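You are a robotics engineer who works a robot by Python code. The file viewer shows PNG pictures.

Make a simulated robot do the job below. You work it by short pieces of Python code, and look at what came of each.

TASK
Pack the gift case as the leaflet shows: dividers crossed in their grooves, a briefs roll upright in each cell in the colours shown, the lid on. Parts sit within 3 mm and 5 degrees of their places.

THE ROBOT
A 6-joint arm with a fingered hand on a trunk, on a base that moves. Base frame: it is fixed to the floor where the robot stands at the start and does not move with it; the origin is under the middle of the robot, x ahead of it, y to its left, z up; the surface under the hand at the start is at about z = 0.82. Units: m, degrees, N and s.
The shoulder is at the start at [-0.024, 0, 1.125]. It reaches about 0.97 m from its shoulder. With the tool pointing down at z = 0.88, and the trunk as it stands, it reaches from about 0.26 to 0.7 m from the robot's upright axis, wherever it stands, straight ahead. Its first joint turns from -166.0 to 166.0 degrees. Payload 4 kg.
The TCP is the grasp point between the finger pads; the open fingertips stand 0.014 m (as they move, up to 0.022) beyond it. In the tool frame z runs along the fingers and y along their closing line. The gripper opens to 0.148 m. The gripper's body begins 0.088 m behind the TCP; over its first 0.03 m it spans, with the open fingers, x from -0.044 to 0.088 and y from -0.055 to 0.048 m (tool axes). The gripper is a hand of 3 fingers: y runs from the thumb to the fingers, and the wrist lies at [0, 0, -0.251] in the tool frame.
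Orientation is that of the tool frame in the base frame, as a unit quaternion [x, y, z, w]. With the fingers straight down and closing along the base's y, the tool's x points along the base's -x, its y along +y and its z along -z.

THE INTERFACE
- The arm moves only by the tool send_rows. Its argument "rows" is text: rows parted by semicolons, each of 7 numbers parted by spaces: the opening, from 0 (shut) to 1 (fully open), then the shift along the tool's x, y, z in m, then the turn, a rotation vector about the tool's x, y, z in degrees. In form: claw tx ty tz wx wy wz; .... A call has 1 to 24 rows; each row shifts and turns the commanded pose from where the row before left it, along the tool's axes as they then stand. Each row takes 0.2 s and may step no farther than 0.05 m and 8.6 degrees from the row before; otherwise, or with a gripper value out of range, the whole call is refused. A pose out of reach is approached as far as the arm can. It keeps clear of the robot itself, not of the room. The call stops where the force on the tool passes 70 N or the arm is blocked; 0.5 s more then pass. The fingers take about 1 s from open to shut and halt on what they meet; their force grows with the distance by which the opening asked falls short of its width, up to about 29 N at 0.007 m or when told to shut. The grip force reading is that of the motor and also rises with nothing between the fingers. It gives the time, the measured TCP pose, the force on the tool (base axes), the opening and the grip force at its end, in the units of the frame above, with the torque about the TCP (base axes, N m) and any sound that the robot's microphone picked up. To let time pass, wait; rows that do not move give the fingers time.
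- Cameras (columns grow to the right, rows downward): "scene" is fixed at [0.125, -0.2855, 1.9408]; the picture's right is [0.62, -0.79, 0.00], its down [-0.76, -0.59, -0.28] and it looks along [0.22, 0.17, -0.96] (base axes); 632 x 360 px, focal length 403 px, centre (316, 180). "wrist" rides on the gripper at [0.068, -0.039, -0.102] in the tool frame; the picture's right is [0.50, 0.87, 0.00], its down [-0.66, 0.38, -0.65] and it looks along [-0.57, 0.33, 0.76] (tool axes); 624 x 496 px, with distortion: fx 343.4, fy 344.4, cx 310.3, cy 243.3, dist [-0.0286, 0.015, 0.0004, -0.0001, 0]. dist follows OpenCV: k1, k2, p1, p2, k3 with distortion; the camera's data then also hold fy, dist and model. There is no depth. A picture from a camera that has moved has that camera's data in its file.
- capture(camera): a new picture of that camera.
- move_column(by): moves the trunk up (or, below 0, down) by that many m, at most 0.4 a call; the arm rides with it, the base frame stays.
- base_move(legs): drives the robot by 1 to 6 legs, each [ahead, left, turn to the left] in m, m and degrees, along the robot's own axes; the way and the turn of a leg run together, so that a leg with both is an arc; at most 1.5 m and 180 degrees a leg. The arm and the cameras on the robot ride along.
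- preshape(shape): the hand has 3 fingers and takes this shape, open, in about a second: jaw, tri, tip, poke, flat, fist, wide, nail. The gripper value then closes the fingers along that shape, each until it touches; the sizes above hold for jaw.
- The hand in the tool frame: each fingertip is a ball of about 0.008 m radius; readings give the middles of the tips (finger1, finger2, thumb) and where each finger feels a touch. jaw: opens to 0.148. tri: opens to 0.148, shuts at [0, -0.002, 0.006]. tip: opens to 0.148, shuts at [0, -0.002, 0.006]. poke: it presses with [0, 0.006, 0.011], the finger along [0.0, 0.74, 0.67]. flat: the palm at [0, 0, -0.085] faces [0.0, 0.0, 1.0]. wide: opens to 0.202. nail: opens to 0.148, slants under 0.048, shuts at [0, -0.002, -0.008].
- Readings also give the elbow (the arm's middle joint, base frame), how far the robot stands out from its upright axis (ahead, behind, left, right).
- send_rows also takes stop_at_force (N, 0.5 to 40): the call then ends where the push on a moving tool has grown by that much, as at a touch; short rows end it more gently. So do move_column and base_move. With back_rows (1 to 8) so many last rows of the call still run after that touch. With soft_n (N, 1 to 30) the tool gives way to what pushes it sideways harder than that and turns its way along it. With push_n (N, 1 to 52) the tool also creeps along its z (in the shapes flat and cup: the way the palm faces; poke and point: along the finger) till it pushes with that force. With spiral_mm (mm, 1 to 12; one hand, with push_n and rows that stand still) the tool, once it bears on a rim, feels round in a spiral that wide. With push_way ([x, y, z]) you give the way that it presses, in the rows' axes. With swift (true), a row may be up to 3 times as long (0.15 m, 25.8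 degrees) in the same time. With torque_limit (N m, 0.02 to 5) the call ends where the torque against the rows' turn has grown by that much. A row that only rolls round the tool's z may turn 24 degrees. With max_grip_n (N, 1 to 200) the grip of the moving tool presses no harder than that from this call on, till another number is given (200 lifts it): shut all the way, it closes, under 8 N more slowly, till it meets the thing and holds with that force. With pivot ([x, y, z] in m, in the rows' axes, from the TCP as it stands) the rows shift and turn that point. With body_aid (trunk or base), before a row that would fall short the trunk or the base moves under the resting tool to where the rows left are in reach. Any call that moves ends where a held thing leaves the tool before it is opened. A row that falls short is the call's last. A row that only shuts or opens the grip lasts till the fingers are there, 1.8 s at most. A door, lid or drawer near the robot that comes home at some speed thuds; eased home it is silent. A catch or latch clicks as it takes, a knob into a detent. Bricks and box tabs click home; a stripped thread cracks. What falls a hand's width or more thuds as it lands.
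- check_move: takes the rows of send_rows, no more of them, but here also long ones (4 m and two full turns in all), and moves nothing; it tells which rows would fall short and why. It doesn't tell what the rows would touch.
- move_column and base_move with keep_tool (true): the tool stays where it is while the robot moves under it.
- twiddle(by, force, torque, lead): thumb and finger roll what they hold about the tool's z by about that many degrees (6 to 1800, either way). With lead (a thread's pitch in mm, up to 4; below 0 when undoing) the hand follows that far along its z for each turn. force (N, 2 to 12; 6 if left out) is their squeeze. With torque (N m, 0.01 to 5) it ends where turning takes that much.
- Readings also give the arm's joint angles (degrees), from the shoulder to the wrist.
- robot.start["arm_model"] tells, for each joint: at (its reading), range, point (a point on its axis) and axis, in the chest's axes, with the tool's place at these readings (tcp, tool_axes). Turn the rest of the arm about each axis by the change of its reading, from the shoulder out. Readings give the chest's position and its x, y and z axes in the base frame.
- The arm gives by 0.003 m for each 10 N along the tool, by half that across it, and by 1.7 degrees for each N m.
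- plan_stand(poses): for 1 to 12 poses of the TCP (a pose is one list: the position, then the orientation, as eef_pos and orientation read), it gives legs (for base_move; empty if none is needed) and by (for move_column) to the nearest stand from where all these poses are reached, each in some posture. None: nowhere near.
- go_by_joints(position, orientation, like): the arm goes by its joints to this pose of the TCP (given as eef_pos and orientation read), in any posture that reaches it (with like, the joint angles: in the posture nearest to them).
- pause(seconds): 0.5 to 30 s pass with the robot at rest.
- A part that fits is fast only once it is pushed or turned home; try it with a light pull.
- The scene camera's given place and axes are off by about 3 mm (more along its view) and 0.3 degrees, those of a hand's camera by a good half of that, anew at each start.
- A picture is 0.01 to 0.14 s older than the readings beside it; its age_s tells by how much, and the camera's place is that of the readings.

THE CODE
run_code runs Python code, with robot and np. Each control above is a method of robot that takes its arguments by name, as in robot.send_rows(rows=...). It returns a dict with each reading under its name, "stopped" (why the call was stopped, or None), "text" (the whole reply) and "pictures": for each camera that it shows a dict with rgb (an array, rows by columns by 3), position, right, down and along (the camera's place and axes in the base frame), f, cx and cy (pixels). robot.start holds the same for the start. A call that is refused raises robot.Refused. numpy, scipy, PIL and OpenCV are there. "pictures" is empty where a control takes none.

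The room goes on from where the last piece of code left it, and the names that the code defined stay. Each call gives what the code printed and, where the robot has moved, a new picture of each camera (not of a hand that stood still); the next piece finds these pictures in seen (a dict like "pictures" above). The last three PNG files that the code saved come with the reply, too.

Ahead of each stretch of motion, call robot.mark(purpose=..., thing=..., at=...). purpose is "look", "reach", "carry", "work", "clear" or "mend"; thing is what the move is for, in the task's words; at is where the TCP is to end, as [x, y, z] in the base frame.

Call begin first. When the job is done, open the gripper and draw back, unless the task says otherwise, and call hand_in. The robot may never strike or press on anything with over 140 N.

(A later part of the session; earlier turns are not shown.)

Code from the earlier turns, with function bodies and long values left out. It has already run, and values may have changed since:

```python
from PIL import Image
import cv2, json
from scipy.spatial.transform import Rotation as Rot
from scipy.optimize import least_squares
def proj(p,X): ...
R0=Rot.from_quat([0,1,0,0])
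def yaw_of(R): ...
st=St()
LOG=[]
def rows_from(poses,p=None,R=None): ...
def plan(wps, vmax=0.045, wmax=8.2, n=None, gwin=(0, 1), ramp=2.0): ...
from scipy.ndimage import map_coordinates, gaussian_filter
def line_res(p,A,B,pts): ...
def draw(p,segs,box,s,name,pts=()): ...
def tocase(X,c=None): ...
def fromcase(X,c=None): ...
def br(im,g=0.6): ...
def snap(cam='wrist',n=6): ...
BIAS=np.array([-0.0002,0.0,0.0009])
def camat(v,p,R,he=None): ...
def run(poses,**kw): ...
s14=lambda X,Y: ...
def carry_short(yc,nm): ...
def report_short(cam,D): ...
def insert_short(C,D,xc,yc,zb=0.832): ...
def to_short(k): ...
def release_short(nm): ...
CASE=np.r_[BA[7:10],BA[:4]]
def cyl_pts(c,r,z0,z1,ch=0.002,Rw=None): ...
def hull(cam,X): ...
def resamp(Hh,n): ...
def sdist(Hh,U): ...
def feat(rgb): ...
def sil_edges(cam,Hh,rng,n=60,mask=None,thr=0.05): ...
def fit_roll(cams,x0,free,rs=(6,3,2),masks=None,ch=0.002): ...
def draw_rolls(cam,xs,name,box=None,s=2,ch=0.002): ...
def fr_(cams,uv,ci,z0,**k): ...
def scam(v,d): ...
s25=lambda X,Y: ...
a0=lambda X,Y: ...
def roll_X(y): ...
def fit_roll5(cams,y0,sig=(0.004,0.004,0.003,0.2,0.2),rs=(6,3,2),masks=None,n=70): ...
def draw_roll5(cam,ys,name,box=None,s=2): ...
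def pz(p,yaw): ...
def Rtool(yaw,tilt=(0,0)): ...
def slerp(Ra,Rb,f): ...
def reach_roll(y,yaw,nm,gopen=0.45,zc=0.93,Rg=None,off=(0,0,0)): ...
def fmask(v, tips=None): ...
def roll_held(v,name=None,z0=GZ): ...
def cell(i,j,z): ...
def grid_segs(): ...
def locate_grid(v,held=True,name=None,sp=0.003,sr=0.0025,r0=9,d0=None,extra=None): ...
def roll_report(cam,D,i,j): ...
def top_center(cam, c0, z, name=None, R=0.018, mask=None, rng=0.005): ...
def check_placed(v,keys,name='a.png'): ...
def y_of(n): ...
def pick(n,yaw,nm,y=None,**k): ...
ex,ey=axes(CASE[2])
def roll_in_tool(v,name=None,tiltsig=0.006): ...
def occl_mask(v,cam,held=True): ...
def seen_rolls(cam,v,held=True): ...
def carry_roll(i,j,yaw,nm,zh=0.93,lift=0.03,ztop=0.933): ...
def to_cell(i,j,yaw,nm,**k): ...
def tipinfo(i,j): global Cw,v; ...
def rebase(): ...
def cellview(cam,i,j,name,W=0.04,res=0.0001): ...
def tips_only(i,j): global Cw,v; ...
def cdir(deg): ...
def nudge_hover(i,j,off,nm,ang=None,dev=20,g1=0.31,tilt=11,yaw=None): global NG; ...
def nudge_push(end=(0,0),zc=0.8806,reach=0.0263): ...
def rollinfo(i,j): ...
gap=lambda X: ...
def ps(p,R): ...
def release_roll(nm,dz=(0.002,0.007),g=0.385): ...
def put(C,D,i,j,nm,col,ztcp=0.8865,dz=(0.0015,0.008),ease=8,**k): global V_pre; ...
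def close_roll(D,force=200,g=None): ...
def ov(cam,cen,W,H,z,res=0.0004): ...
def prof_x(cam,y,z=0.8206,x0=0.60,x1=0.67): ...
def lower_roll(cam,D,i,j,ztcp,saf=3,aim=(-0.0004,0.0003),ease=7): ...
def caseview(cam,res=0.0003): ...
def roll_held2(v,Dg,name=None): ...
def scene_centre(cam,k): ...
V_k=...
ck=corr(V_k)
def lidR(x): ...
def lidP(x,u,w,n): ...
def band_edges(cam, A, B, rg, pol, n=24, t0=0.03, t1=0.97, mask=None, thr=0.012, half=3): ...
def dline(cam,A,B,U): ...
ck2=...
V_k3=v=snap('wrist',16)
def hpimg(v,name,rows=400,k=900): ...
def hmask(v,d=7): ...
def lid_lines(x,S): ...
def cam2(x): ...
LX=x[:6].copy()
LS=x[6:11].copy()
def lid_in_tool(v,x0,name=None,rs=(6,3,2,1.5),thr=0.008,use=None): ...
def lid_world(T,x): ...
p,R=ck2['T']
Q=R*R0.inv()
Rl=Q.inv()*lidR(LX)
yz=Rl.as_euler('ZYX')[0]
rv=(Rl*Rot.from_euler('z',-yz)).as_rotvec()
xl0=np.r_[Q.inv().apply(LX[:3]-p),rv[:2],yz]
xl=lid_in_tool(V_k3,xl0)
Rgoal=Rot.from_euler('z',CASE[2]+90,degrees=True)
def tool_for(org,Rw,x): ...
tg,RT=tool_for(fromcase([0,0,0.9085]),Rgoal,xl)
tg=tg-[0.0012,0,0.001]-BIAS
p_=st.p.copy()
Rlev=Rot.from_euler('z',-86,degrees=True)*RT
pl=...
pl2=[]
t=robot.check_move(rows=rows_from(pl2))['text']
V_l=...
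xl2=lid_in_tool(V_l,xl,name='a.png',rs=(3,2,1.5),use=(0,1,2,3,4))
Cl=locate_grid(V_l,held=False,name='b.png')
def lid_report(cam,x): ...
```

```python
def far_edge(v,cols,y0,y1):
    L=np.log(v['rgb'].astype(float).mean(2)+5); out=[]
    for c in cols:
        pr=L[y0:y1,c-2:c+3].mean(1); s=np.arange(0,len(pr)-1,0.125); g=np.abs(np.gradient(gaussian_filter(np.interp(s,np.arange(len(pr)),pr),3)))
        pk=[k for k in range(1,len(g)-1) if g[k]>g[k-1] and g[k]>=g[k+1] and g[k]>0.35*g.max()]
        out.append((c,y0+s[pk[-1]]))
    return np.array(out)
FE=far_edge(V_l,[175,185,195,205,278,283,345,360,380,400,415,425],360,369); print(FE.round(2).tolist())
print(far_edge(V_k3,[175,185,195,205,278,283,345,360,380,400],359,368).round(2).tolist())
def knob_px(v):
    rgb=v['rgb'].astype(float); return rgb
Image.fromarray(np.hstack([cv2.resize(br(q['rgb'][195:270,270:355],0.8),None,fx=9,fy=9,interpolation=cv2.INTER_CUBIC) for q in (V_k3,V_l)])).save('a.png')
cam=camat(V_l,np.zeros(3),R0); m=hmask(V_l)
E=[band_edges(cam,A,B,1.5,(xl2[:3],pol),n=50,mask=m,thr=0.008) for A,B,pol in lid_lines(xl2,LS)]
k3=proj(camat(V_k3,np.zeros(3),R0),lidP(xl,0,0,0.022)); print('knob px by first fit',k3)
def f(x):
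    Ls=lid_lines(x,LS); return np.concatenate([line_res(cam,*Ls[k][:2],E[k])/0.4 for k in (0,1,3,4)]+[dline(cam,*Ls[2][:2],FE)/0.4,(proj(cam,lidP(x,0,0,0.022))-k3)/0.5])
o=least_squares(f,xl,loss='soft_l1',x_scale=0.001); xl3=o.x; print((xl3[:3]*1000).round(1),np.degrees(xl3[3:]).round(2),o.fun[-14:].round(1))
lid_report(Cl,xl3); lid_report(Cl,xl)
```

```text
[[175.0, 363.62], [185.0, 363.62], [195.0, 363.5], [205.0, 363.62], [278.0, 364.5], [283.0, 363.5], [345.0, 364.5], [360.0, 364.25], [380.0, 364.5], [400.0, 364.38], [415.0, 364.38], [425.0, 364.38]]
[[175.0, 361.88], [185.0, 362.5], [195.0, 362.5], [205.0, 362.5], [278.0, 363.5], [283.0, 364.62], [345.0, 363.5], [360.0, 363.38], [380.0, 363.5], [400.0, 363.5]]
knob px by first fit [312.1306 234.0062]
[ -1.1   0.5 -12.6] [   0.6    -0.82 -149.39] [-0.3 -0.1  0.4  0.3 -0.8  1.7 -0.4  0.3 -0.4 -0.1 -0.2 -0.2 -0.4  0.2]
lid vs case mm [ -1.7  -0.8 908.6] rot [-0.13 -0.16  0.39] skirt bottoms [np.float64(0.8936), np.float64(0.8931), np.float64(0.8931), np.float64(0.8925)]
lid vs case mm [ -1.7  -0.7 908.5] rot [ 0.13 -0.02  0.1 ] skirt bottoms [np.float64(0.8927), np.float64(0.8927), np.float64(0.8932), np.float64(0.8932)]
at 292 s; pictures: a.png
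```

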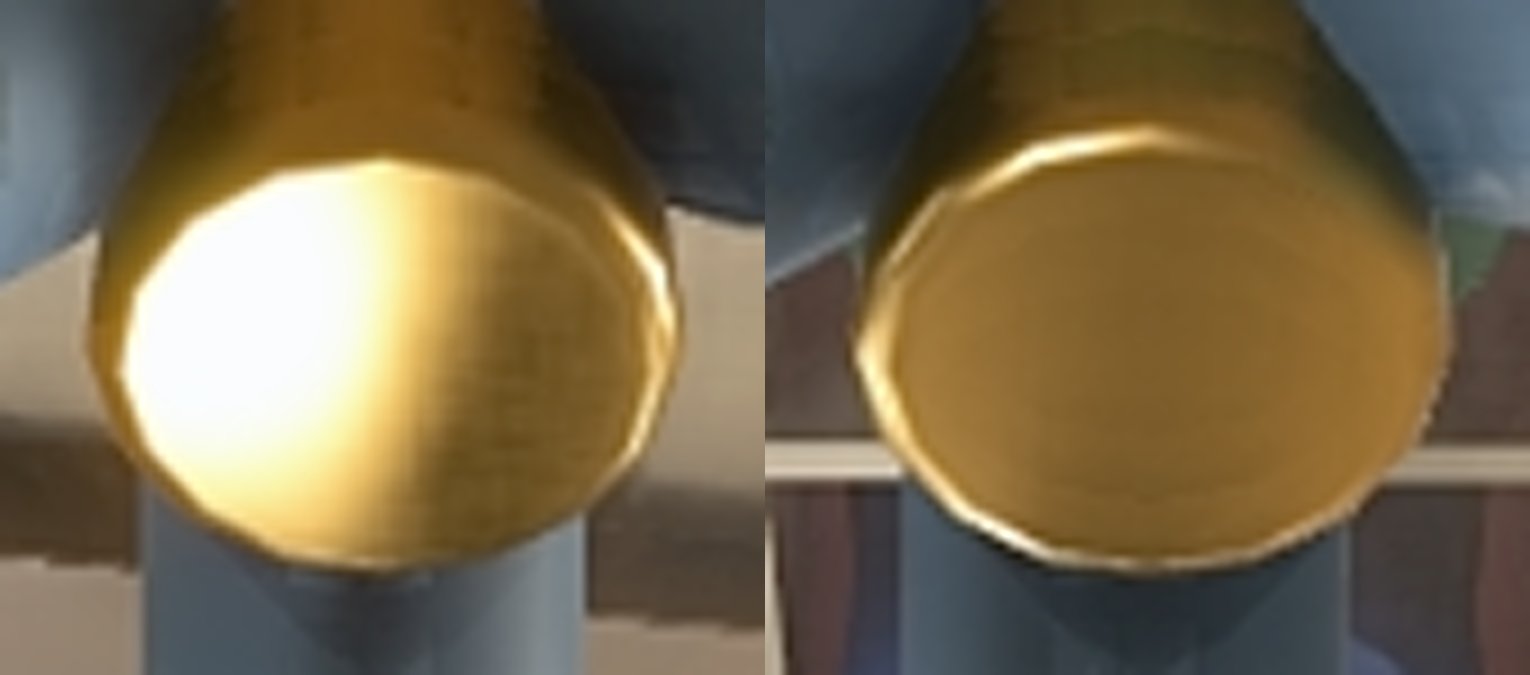

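```python
t_,rv=lid_report(Cl,xl3); dxy=-(t_[0]*ex+t_[1]*ey); Rn=Rot.from_rotvec(-np.radians(rv))*st.R; p0=st.p.copy()
zs=[0.004,0.008,0.012,0.016,0.020,0.023,0.026,0.028,0.030,0.032]
pl=[(p0+dxy*min(1,(k+1)/2)-[0,0,z],slerp(st.R,Rn,min(1,(k+1)/2)),0) for k,z in enumerate(zs)]
r=run(pl,stop_at_force=5); V_m=v=snap('wrist',16); Cm=locate_grid(v,held=False); lid_report(Cm,xl3); hpimg(v,'a.png',k=400); print(r['text'])
```

```text
lid vs case mm [ -1.7  -0.8 908.6] rot [-0.13 -0.16  0.39] skirt bottoms [np.float64(0.8936), np.float64(0.8931), np.float64(0.8931), np.float64(0.8925)]
t=294.4 p=[ 0.3432 -0.0722  0.8958] yaw=-123.95 tilt=(0.23,1.03) F=[0.0, -0.1, -2.6] T=[-0.02, -0.03, -0.02] w=0.0206 gf=28.9 stop=stopped in row 8: the force on the tool changed by as much as was asked; the commanded pose now lies on the row's line, as far along as the tool got
   err mm [-0.5 -0.7  0.9] rot [ 0.15 -0.29 -0.02] q [23.9, 19.9, 0.0, 127.8, 9.0, 26.1, -5.5] tips [[0.0151, 0.0083, 0.005], [-0.0135, 0.0085, 0.0043], [-0.0004, -0.015, 0.0049]]
    touch: [[0.0117, 0.007, 0.0058], [-0.0105, 0.0055, 0.0033], [-0.0013, -0.0133, 0.007]]
dividers [[0.2, 0.4], [0.3, 0.5], [0.1, 0.1], [0.0, 0.1], [-0.1, -0.1]] grid d [0.4 0.  1.1] [ 0.03 -0.05 -0.01] n 106 med 0.11 sd [0.12 0.16 0.09]
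lid vs case mm [  0.6   0.2 884.4] rot [-0.06 -0.12 -0.15] skirt bottoms [np.float64(0.8692), np.float64(0.8689), np.float64(0.869), np.float64(0.8686)]
clock: 294.4
eef_pos: [0.3432, -0.0722, 0.8958]
orientation: [0.883, 0.47, 0.006, -0.007]
contact_force: [0.0, -0.1, -2.6]
torque: [-0.02, -0.03, -0.02]
width: 0.0206
finger_force: 28.9
shape: jaw
fingertips: [[0.0151, 0.0083, 0.005], [-0.0135, 0.0085, 0.0043], [-0.0004, -0.015, 0.0049]]
touch: [[0.0117, 0.007, 0.0058], [-0.0105, 0.0055, 0.0033], [-0.0013, -0.0133, 0.007]]
joint angles: [23.9, 19.9, 0.0, 127.8, 9.0, 26.1, -5.5]
elbow: [0.1963, 0.0319, 1.4442]
joints allow a turn about the tool's z of: [180.0, -160.0]
trunk travel left (down, up): [-0.275, 0.042]
robot x, y, heading: [0.0342, 0.1229, -8.0]
stands out: [0.388, 0.278, 0.352, 0.26]
chest position: [-0.016, 0.1277, 1.1286]
chest axes: [[0.9823, -0.1328, -0.1323], [0.134, 0.991, 0.0], [0.1311, -0.0177, 0.9912]]
stopped in row 8: the force on the tool changed by as much as was asked; the commanded pose now lies on the row's line, as far along as the tool got
at 294 s; pictures: scene, wrist, a.png
```

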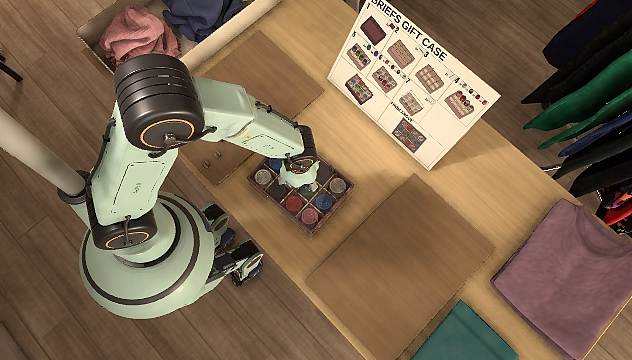

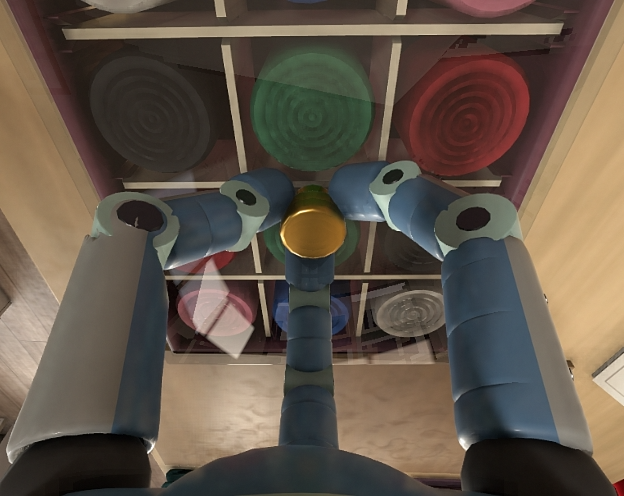

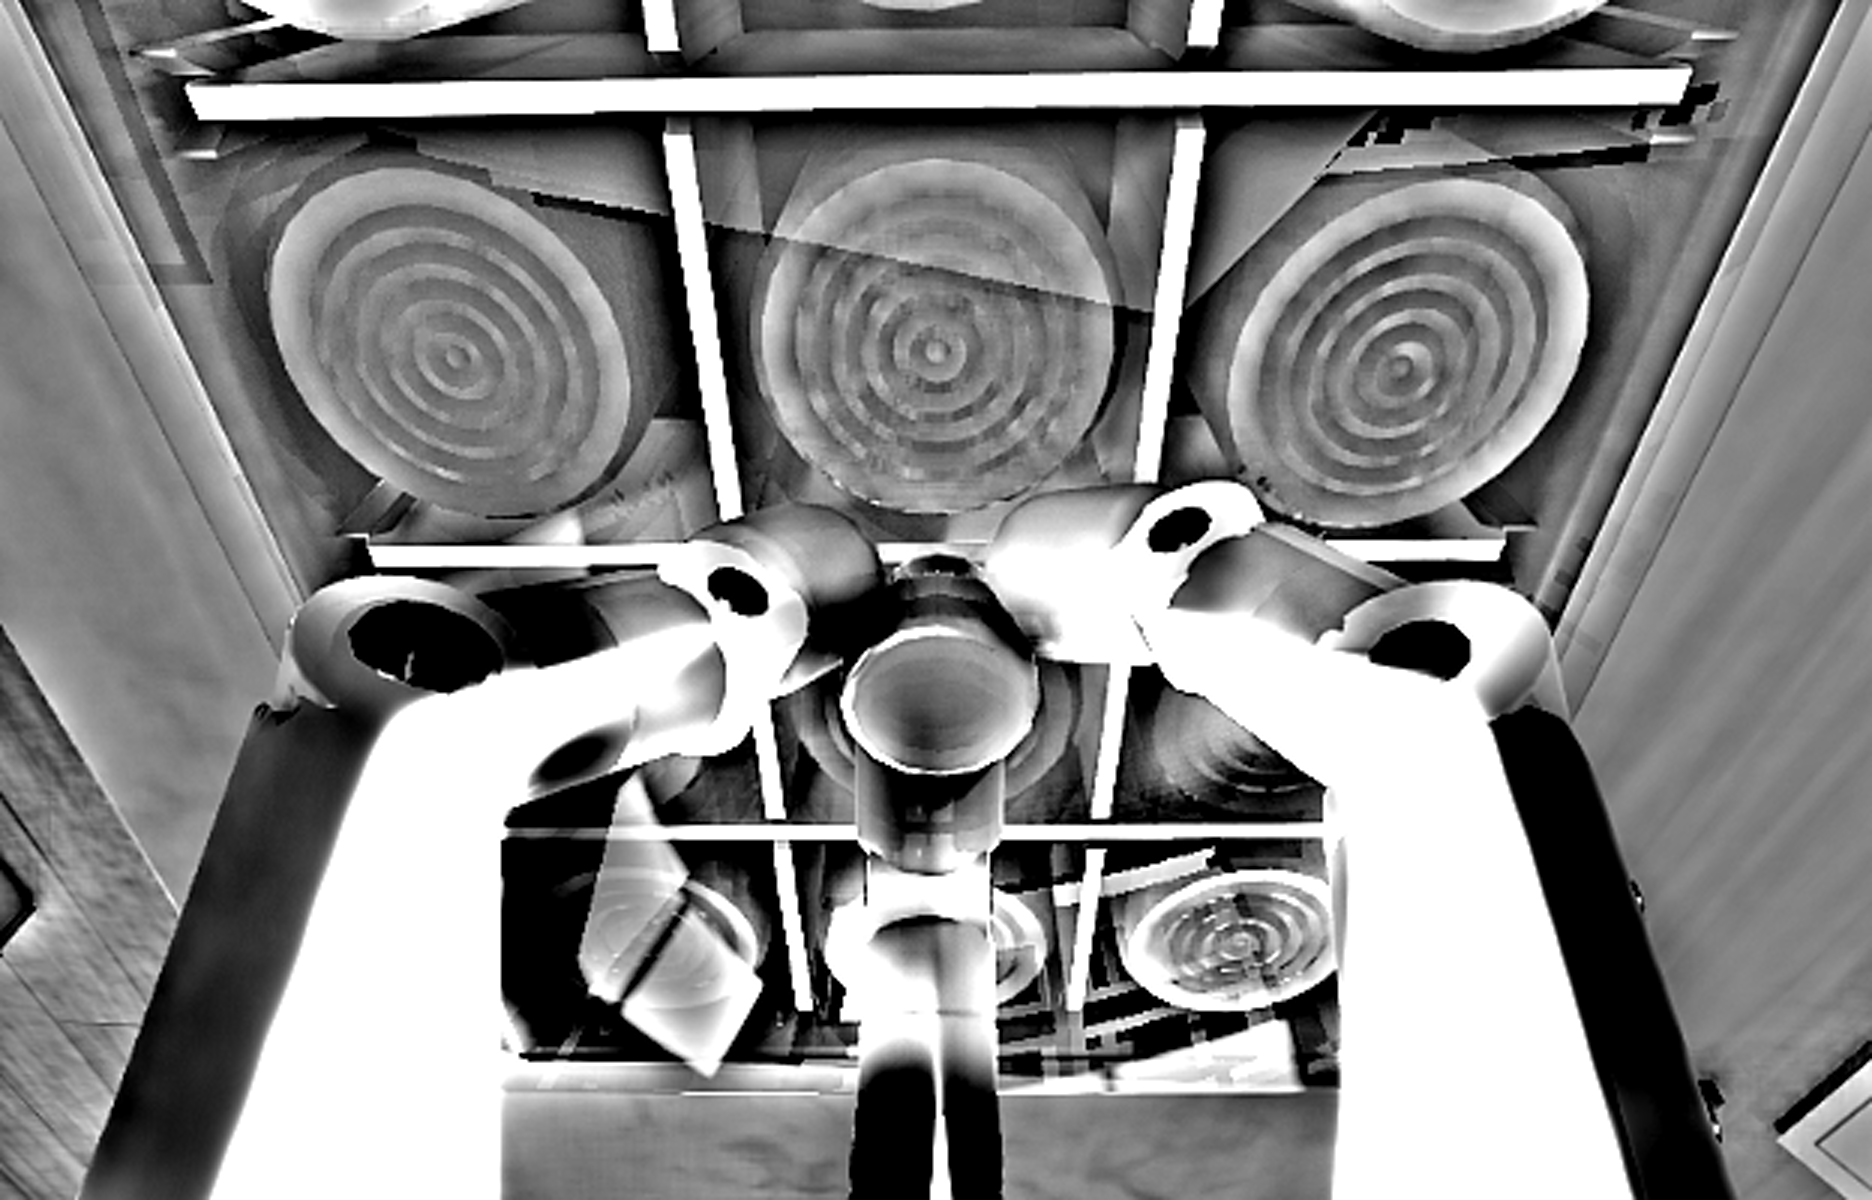

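```python
robot.mark(purpose='work',thing='lid',at=[0.3432,-0.0722,0.893])
r=run([(st.p.copy(),st.R,0)]*6,push_n=22); print(r['text'])
V_n=v=snap('wrist',16); Cn=locate_grid(v,held=False); xl4=lid_in_tool(v,xl3,rs=(2,1.5),use=(0,1)); lid_report(Cn,xl3); lid_report(Cn,xl4)
```

```text
t=295.8 p=[ 0.3431 -0.0721  0.8953] yaw=-123.90 tilt=(0.18,0.88) F=[-0.9, 1.5, 19.8] T=[0.03, 0.07, 0.03] w=0.0211 gf=28.8 stop=None
   err mm [-0.6 -0.6  0.4] rot [-0.01 -0.24  0.03] q [23.8, 20.0, 0.0, 127.8, 9.0, 26.0, -5.6] tips [[0.0151, 0.0092, 0.0046], [-0.0135, 0.0085, 0.0043], [-0.0002, -0.016, 0.0038]]
    mean force: [-0.94, 1.31, 16.84]
    touch: [[0.0119, 0.0081, 0.0068], [-0.0097, 0.0062, 0.0055], [-0.0006, -0.0127, 0.0065]]
clock: 295.8
eef_pos: [0.3431, -0.0721, 0.8953]
orientation: [0.882, 0.47, 0.005, -0.006]
contact_force: [-0.9, 1.5, 19.8]
mean force: [-0.94, 1.31, 16.84]
torque: [0.03, 0.07, 0.03]
width: 0.0211
finger_force: 28.8
shape: jaw
fingertips: [[0.0151, 0.0092, 0.0046], [-0.0135, 0.0085, 0.0043], [-0.0002, -0.016, 0.0038]]
touch: [[0.0119, 0.0081, 0.0068], [-0.0097, 0.0062, 0.0055], [-0.0006, -0.0127, 0.0065]]
joint angles: [23.8, 20.0, 0.0, 127.8, 9.0, 26.0, -5.6]
elbow: [0.1953, 0.0328, 1.443]
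joints allow a turn about the tool's z of: [180.0, -160.0]
trunk travel left (down, up): [-0.275, 0.042]
robot x, y, heading: [0.0342, 0.1229, -8.0]
stands out: [0.388, 0.278, 0.353, 0.26]
chest position: [-0.0166, 0.1276, 1.1279]
chest axes: [[0.9824, -0.1329, -0.1314], [0.134, 0.991, -0.0004], [0.1302, -0.0172, 0.9913]]
dividers [[0.1, 0.5], [0.3, 0.6], [0.1, 0.1], [-0.0, -0.1], [-0.1, -0.2]] grid d [0.4 0.2 1.1] [-0.03 -0.06 -0.  ] n 110 med 0.09 sd [0.13 0.17 0.08]
lid in hand [ -1.1   0.4 -12.3] [   0.58   -0.85 -149.36] [15, 15, 0, 0, 0, 0] med 0.02 sd [ 1.   0.9  0.1 10.6  6.5  1.7]
lid vs case mm [  0.5   0.3 884.1] rot [-0.15 -0.15 -0.06] skirt bottoms [np.float64(0.8691), np.float64(0.8686), np.float64(0.8685), np.float64(0.868)]
lid vs case mm [  0.5   0.3 884.3] rot [-0.17 -0.11 -0.03] skirt bottoms [np.float64(0.8694), np.float64(0.869), np.float64(0.8687), np.float64(0.8683)]
at 296 s; pictures: scene, wrist
```

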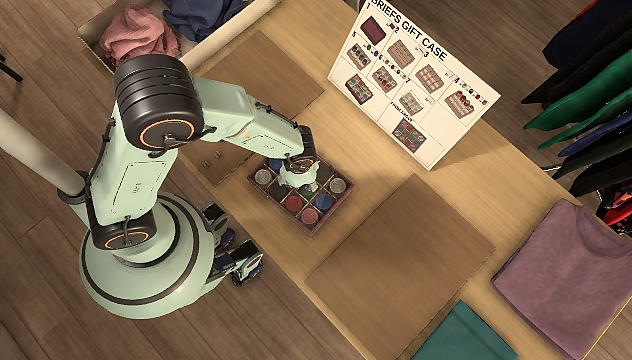

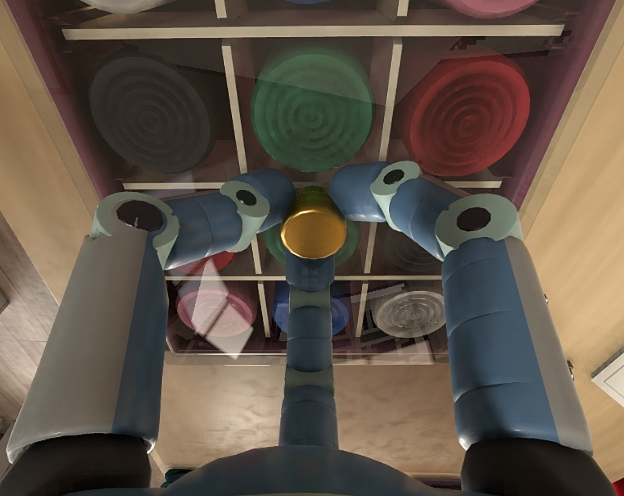

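```python
def side_profile(v,x,side,cam=None,name=None,rng=(0.0,0.06)):
    cam=camat(v,np.zeros(3),R0) if cam is None else cam; L=np.log(v['rgb'].astype(float).mean(2)+5)
    ns=np.arange(0.006,-0.024,-0.0001); us=np.linspace(rng[0],rng[1],40); w=side*LS[3]
    X=x[:3]+lidR(x).apply(np.array([[u,w,n] for u in us for n in ns])); uv=proj(cam,X)
    P=map_coordinates(L,[uv[:,1],uv[:,0]],order=1,mode='nearest').reshape(len(us),len(ns)); pr=np.median(P-P.mean(1,keepdims=True),0); g=np.gradient(gaussian_filter(pr,1.5))
    pk=[(round(ns[k]*1000,1),round(g[k]*1000,1)) for k in range(2,len(g)-2) if abs(g[k])>abs(g[k-1]) and abs(g[k])>=abs(g[k+1]) and abs(g[k])>0.0015]
    return pk
print('edges on the plane of the skirt inner face, depth below the top (mm):')
for nmm,v_,x_ in (('on table',V_k3,xl),('over case',V_l,xl3),('seated',V_n,xl4)):
    for s_ in (1,-1): print(nmm,s_,side_profile(v_,x_,s_,rng=(0.0,0.04)))
for s_ in (1,-1): print('hover',s_,side_profile(V_k,LX,s_,cam=ck,rng=(0.0,0.05)))
cam=camat(V_k3,np.zeros(3),R0)
print([(n,proj(cam,lidP(xl,-LS[2],-0.03,-n/1000)).round(1)[1]*3+1) for n in (0,2,3,4,5,6,14.7)])
Image.fromarray(np.hstack([cv2.resize(br(q['rgb'][0:210,0:140],0.8),None,fx=5,fy=5,interpolation=cv2.INTER_CUBIC) for q in (V_k3,V_n)])).save('a.png')
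```

```text
edges on the plane of the skirt inner face, depth below the top (mm):
on table 1 [(np.float64(4.2), np.float64(1.7)), (np.float64(3.4), np.float64(-17.2)), (np.float64(2.6), np.float64(3.3)), (np.float64(-4.4), np.float64(-16.9)), (np.float64(-6.7), np.float64(3.2)), (np.float64(-8.5), np.float64(-4.2)), (np.float64(-14.7), np.float64(17.5))]
on table -1 [(np.float64(3.4), np.float64(-11.4)), (np.float64(2.8), np.float64(3.1)), (np.float64(2.2), np.float64(-4.4)), (np.float64(1.6), np.float64(1.9)), (np.float64(-4.3), np.float64(-5.3)), (np.float64(-5.0), np.float64(7.8)), (np.float64(-6.3), np.float64(-15.3)), (np.float64(-7.3), np.float64(6.0)), (np.float64(-8.6), np.float64(-7.9)), (np.float64(-14.8), np.float64(15.0))]
over case 1 [(np.float64(4.2), np.float64(1.9)), (np.float64(3.3), np.float64(-14.4)), (np.float64(2.6), np.float64(6.4)), (np.float64(-1.3), np.float64(1.6)), (np.float64(-3.3), np.float64(2.2)), (np.float64(-4.4), np.float64(-10.9)), (np.float64(-6.4), np.float64(2.6)), (np.float64(-7.0), np.float64(-3.2)), (np.float64(-8.6), np.float64(-8.0)), (np.float64(-13.6), np.float64(1.9)), (np.float64(-14.7), np.float64(13.2))]
over case -1 [(np.float64(3.4), np.float64(-18.2)), (np.float64(2.7), np.float64(8.1)), (np.float64(1.9), np.float64(2.0)), (np.float64(0.1), np.float64(1.7)), (np.float64(-4.3), np.float64(-16.3)), (np.float64(-5.2), np.float64(2.4)), (np.float64(-8.5), np.float64(-4.5)), (np.float64(-13.7), np.float64(-2.7)), (np.float64(-14.7), np.float64(19.3)), (np.float64(-16.0), np.float64(-1.6)), (np.float64(-23.3), np.float64(-2.9))]
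seated 1 [(np.float64(3.4), np.float64(-16.2)), (np.float64(2.6), np.float64(6.8)), (np.float64(-4.2), np.float64(-7.7)), (np.float64(-5.3), np.float64(5.0)), (np.float64(-6.2), np.float64(-44.2)), (np.float64(-7.1), np.float64(2.0)), (np.float64(-8.9), np.float64(-7.3)), (np.float64(-10.0), np.float64(-7.9)), (np.float64(-12.6), np.float64(-10.1)), (np.float64(-13.1), np.float64(-9.6)), (np.float64(-13.7), np.float64(-9.7)), (np.float64(-15.4), np.float64(-6.1)), (np.float64(-15.9), np.float64(-6.9)), (np.float64(-17.1), np.float64(-7.7)), (np.float64(-18.6), np.float64(-8.2)), (np.float64(-19.2), np.float64(-6.6)), (np.float64(-20.0), np.float64(-5.1)), (np.float64(-21.4), np.float64(-2.3)), (np.float64(-21.8), np.float64(-1.8)), (np.float64(-22.5), np.float64(-2.4))]
seated -1 [(np.float64(3.4), np.float64(-18.8)), (np.float64(2.7), np.float64(8.4)), (np.float64(-4.2), np.float64(-14.8)), (np.float64(-6.1), np.float64(-1.7)), (np.float64(-7.2), np.float64(5.3)), (np.float64(-8.2), np.float64(-63.2)), (np.float64(-9.2), np.float64(7.4)), (np.float64(-12.0), np.float64(-4.2)), (np.float64(-15.3), np.float64(-11.8)), (np.float64(-18.1), np.float64(-2.2)), (np.float64(-19.8), np.float64(-4.2)), (np.float64(-21.7), np.float64(-6.1)), (np.float64(-22.1), np.float64(-6.1)), (np.float64(-22.7), np.float64(-7.1))]
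hover 1 [(np.float64(4.5), np.float64(-11.2)), (np.float64(3.4), np.float64(2.2)), (np.float64(-4.5), np.float64(-10.6)), (np.float64(-5.5), np.float64(-5.0)), (np.float64(-10.0), np.float64(4.3)), (np.float64(-10.5), np.float64(3.2)), (np.float64(-13.4), np.float64(-3.1)), (np.float64(-14.7), np.float64(12.5)), (np.float64(-16.2), np.float64(-2.0))]
hover -1 [(np.float64(4.4), np.float64(-9.1)), (np.float64(3.1), np.float64(6.1)), (np.float64(-4.4), np.float64(-5.7)), (np.float64(-6.0), np.float64(-6.3)), (np.float64(-14.7), np.float64(13.1))]
[(0, np.float64(1083.6999999999998)), (2, np.float64(1075.0)), (3, np.float64(1070.8000000000002)), (4, np.float64(1066.6)), (5, np.float64(1062.4)), (6, np.float64(1058.1999999999998)), (14.7, np.float64(1022.8000000000001))]
at 296 s; pictures: a.png
```

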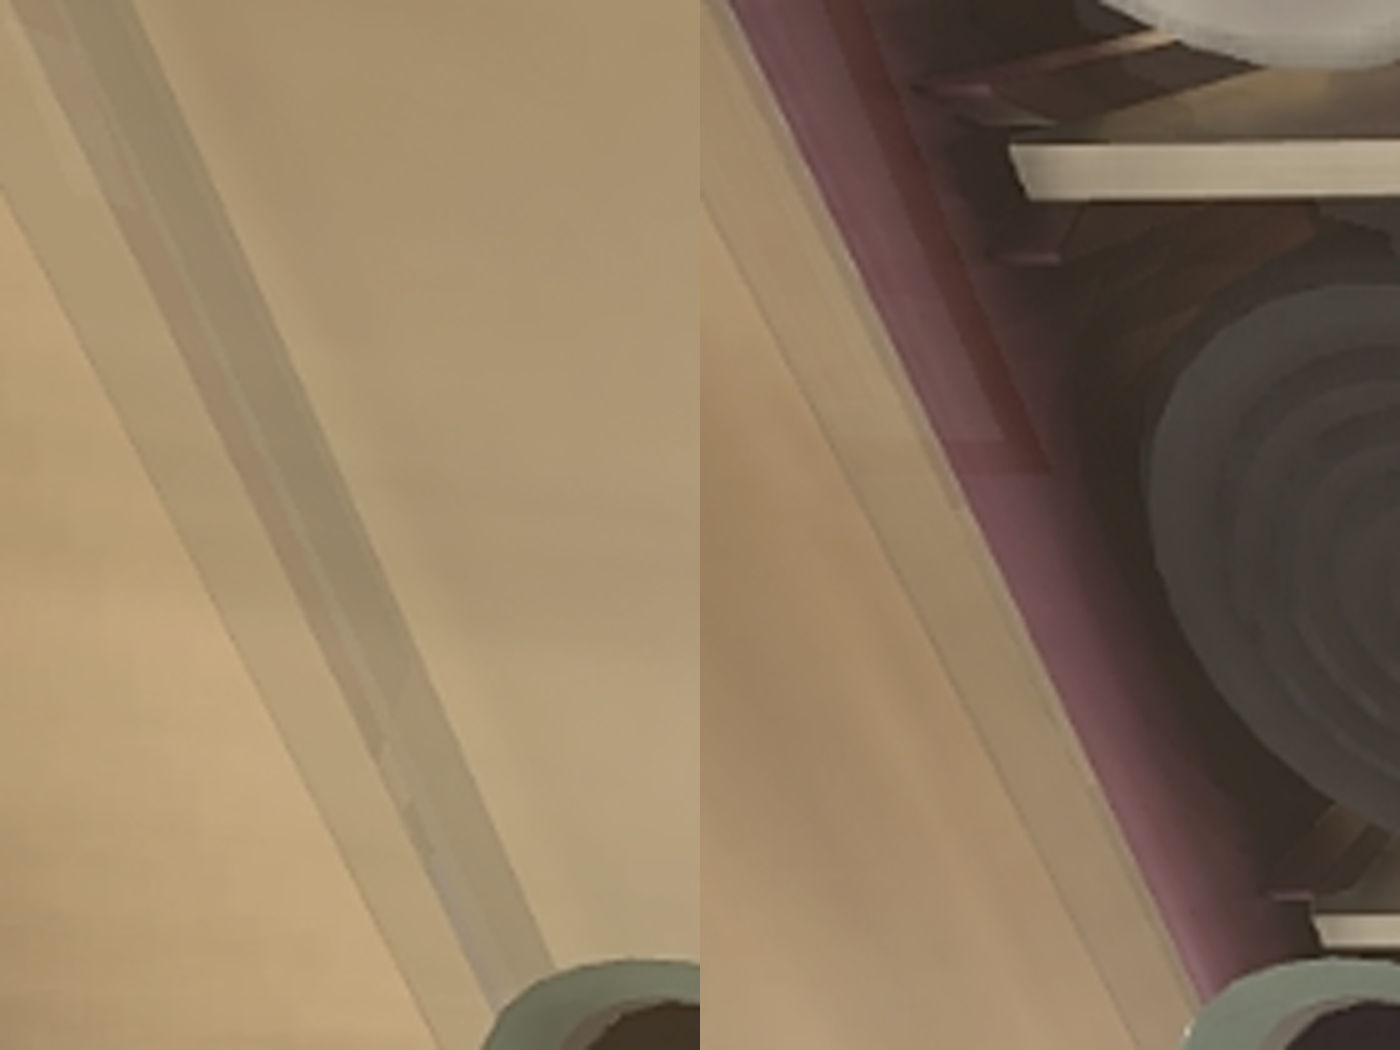

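```python
import inspect
robot.mark(purpose="work", thing="lid", at=[0.3437,-0.0715,0.895])
r=robot.send_rows(rows=";".join(["0 0 0 0 0 0 0"]*6), push_n=33)
st.last=r; LOG.append(r)
print(r['text'])
```

```text
clock: 297.1
eef_pos: [0.3436, -0.0719, 0.8951]
orientation: [0.882, 0.471, 0.006, -0.007]
contact_force: [-1.2, 1.4, 30.7]
mean force: [-1.25, 1.62, 29.25]
torque: [0.05, 0.13, 0.04]
width: 0.0216
finger_force: 28.8
shape: jaw
fingertips: [[0.0157, 0.0087, 0.0048], [-0.0135, 0.0085, 0.0043], [-0.0002, -0.016, 0.0038]]
touch: [[0.0115, 0.0075, 0.0065], [-0.0102, 0.006, 0.006], [-0.0011, -0.0135, 0.007]]
joint angles: [23.8, 20.1, 0.0, 127.7, 9.1, 25.9, -5.7]
elbow: [0.1946, 0.0306, 1.4414]
joints allow a turn about the tool's z of: [180.0, -160.0]
trunk travel left (down, up): [-0.275, 0.042]
robot x, y, heading: [0.0342, 0.1229, -8.0]
stands out: [0.388, 0.279, 0.353, 0.26]
chest position: [-0.017, 0.1278, 1.1279]
chest axes: [[0.9824, -0.1329, -0.1309], [0.134, 0.991, -0.0006], [0.1298, -0.0169, 0.9914]]
at 297 s; pictures: scene, wrist
```

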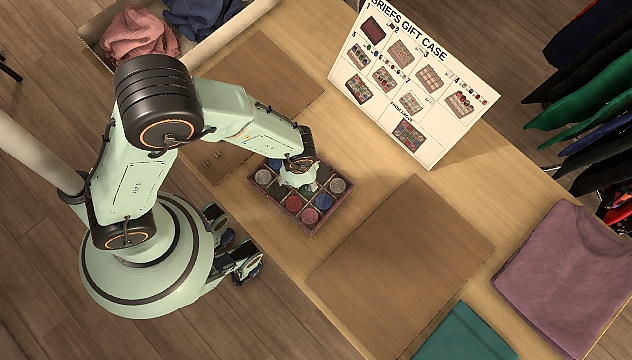

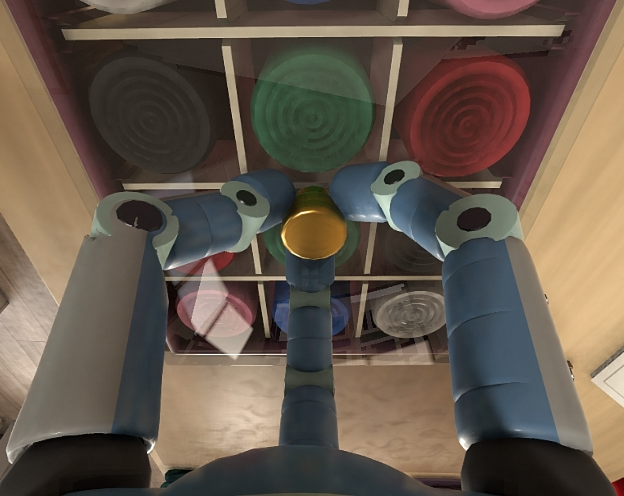

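```python
robot.mark(purpose="work", thing="lid", at=[0.3437,-0.0715,0.897])
r=robot.send_rows(rows="0 0 0 -0.003 0 0 0;0 0 0 -0.004 0 0 0;0 0 0 -0.003 0 0 0;0 0 0 -0.0012 0 0 0;0 0 0 0 0 0 0;0 0 0 0 0 0 0;0 0 0 0 0 0 0")
st.last=r; LOG.append(r)
print(r['text'])
```

```text
clock: 298.6
eef_pos: [0.3423, -0.0717, 0.8958]
orientation: [0.883, 0.47, 0.005, -0.008]
contact_force: [-0.4, 0.3, -1.8]
mean force: [0.26, 0.5, -2.22]
torque: [0.01, -0.02, 0.03]
width: 0.021
finger_force: 29.0
shape: jaw
fingertips: [[0.0151, 0.0087, 0.0056], [-0.0135, 0.0085, 0.0043], [-0.0002, -0.016, 0.0038]]
touch: [[0.0116, 0.0077, 0.0062], [-0.0098, 0.0061, 0.0048], [-0.0008, -0.0114, 0.0051]]
joint angles: [23.8, 19.8, 0.0, 127.9, 9.1, 26.1, -5.7]
elbow: [0.1948, 0.0332, 1.4426]
joints allow a turn about the tool's z of: [180.0, -160.0]
trunk travel left (down, up): [-0.275, 0.042]
robot x, y, heading: [0.0342, 0.1229, -8.0]
stands out: [0.388, 0.278, 0.352, 0.26]
chest position: [-0.0156, 0.1271, 1.1289]
chest axes: [[0.9823, -0.1328, -0.1323], [0.134, 0.991, 0.0], [0.1311, -0.0178, 0.9912]]
at 299 s; pictures: scene, wrist
```

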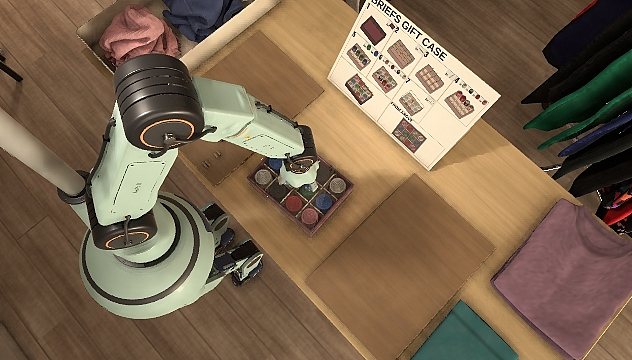

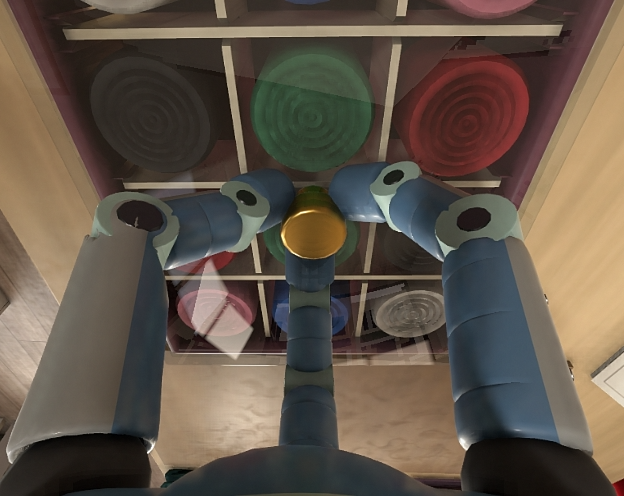

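```python
robot.mark(purpose="clear", thing="lid", at=[0.33,-0.02,1.01])
r=robot.send_rows(rows="0 0.0005 0 0.0016 0 0 0;0.21 0 0 0 0 0 0;0.3 0 0 -0.002 0 0 0;0.38 0 0 -0.003 0 0 0")
st.last=r; LOG.append(r); st.g=0.38
print(r['text'])
rebase()
if not r['stopped'] and not any(t for t in (r.get('touch') or [])) and abs(r['contact_force'][2])<1.5:
    p0=st.p.copy(); R0=st.R
    poses=plan([(p0+[0,0,0.035],R0,0.55),(np.array([0.33,-0.02,1.01]),R0,1.0)],vmax=0.035)
    r=run(poses)
    print(r['text'])
```

```text
clock: 300.5
eef_pos: [0.3425, -0.0712, 0.8989]
orientation: [0.883, 0.47, 0.005, -0.008]
contact_force: [-0.3, -0.3, 0.2]
torque: [0.01, 0.0, 0.0]
width: 0.0641
finger_force: 0.0
shape: jaw
fingertips: [[0.0336, 0.02, 0.0062], [-0.038, 0.0222, 0.0055], [0.0002, -0.0385, 0.0056]]
joint angles: [23.8, 19.4, 0.0, 127.9, 8.9, 26.4, -5.4]
elbow: [0.1934, 0.0357, 1.4449]
joints allow a turn about the tool's z of: [170.0, -160.0]
trunk travel left (down, up): [-0.275, 0.042]
robot x, y, heading: [0.0342, 0.1229, -8.0]
stands out: [0.395, 0.278, 0.352, 0.26]
chest position: [-0.0157, 0.1272, 1.1289]
chest axes: [[0.9823, -0.1328, -0.1322], [0.134, 0.991, 0.0], [0.131, -0.0177, 0.9912]]
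t=302.3 p=[ 0.3301 -0.0212  1.0105] yaw=-123.95 tilt=(0.13,0.98) F=[-0.2, 0.4, -0.2] T=[-0.01, -0.02, 0.04] w=0.1416 gf=0.1 stop=None
   err mm [ 0.1 -1.2  0.5] rot [-0.1  -0.05 -0.  ] q [18.4, 0.6, 0.0, 129.8, 4.9, 42.8, 4.4] tips [[0.0706, 0.0408, 0.006], [-0.0717, 0.0406, 0.0054], [-0.0001, -0.0798, 0.0056]]
clock: 302.3
eef_pos: [0.3301, -0.0212, 1.0105]
orientation: [0.883, 0.47, 0.005, -0.007]
contact_force: [-0.2, 0.4, -0.2]
torque: [-0.01, -0.02, 0.04]
width: 0.1416
finger_force: 0.1
shape: jaw
fingertips: [[0.0706, 0.0408, 0.006], [-0.0717, 0.0406, 0.0054], [-0.0001, -0.0798, 0.0056]]
joint angles: [18.4, 0.6, 0.0, 129.8, 4.9, 42.8, 4.4]
elbow: [0.0999, 0.0986, 1.4904]
joints allow a turn about the tool's z of: [160.0, -170.0]
trunk travel left (down, up): [-0.275, 0.042]
robot x, y, heading: [0.0342, 0.1229, -8.0]
stands out: [0.389, 0.278, 0.352, 0.26]
chest position: [-0.0156, 0.1271, 1.1289]
chest axes: [[0.9823, -0.1328, -0.1323], [0.134, 0.991, 0.0], [0.1311, -0.0178, 0.9912]]
at 302 s; pictures: scene, wrist
```

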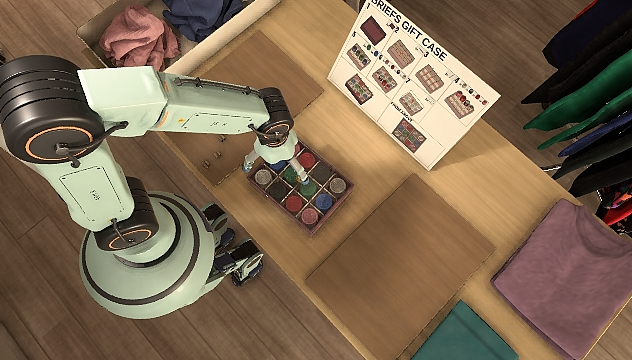

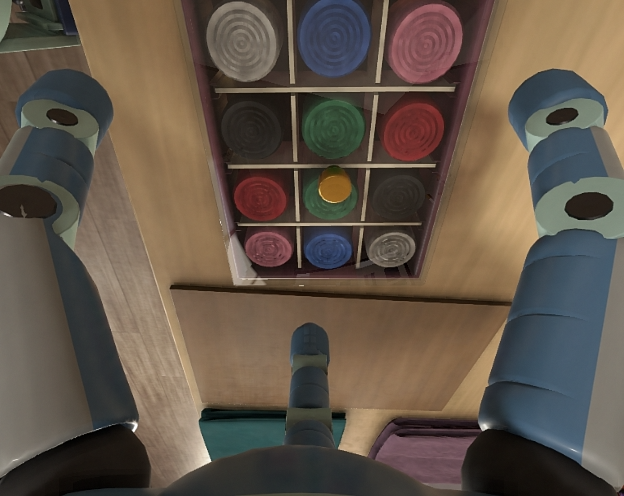

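```python
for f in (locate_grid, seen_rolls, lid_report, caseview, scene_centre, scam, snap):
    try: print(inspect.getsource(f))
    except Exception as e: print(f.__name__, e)
from PIL import Image
v=snap('wrist',4)
s=snap('scene',6)
print(type(v), v.keys() if hasattr(v,'keys') else None)
im=np.asarray(v['rgb']).astype(np.uint8)
Image.fromarray(im[0:320,150:520]).resize((1110,960),Image.LANCZOS).save('final_w.png')
im=np.asarray(s['rgb']).astype(np.uint8)
Image.fromarray(im[0:260,220:520]).resize((1200,1040),Image.LANCZOS).save('final_s.png')
```

```text
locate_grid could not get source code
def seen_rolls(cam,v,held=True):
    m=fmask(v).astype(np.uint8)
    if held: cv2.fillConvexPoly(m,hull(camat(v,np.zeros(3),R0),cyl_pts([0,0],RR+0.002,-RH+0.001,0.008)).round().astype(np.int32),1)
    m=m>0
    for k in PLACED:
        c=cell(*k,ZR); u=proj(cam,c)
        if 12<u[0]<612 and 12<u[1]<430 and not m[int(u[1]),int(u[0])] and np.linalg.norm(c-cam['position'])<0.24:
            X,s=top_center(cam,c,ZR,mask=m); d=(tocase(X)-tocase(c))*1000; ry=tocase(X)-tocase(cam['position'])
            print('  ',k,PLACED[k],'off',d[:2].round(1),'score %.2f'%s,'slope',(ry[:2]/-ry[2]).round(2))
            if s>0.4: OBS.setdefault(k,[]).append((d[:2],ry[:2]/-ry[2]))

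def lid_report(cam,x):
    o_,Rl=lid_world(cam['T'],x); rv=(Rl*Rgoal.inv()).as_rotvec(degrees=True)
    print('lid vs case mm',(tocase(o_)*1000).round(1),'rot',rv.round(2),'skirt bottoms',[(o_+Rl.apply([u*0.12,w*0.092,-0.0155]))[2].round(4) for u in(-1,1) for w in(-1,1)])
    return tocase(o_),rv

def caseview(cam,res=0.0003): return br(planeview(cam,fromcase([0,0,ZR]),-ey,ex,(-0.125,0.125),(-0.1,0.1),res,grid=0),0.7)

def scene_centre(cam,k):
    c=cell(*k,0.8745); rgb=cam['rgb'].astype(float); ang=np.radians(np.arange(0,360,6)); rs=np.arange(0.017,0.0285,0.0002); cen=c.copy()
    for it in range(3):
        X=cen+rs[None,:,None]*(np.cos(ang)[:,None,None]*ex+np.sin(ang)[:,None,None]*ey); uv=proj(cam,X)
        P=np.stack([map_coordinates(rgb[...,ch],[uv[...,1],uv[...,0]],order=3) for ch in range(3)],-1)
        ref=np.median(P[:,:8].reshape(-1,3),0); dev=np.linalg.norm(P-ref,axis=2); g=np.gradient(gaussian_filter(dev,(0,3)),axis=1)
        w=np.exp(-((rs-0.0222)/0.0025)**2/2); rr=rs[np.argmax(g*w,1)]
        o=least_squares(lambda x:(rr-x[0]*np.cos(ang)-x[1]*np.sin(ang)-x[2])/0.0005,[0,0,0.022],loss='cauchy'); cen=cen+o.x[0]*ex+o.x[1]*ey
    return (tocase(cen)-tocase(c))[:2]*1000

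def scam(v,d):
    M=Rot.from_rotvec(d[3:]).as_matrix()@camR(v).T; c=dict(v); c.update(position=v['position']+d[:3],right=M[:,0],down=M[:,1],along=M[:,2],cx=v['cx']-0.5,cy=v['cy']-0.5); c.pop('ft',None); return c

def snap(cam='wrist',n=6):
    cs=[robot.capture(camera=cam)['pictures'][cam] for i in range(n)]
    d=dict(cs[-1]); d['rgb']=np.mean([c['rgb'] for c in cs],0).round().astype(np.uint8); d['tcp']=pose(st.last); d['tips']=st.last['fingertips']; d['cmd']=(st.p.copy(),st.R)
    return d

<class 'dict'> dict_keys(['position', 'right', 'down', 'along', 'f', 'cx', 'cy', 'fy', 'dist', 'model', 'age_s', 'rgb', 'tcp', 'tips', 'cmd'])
at 302 s; pictures: final_w.png, final_s.png
```

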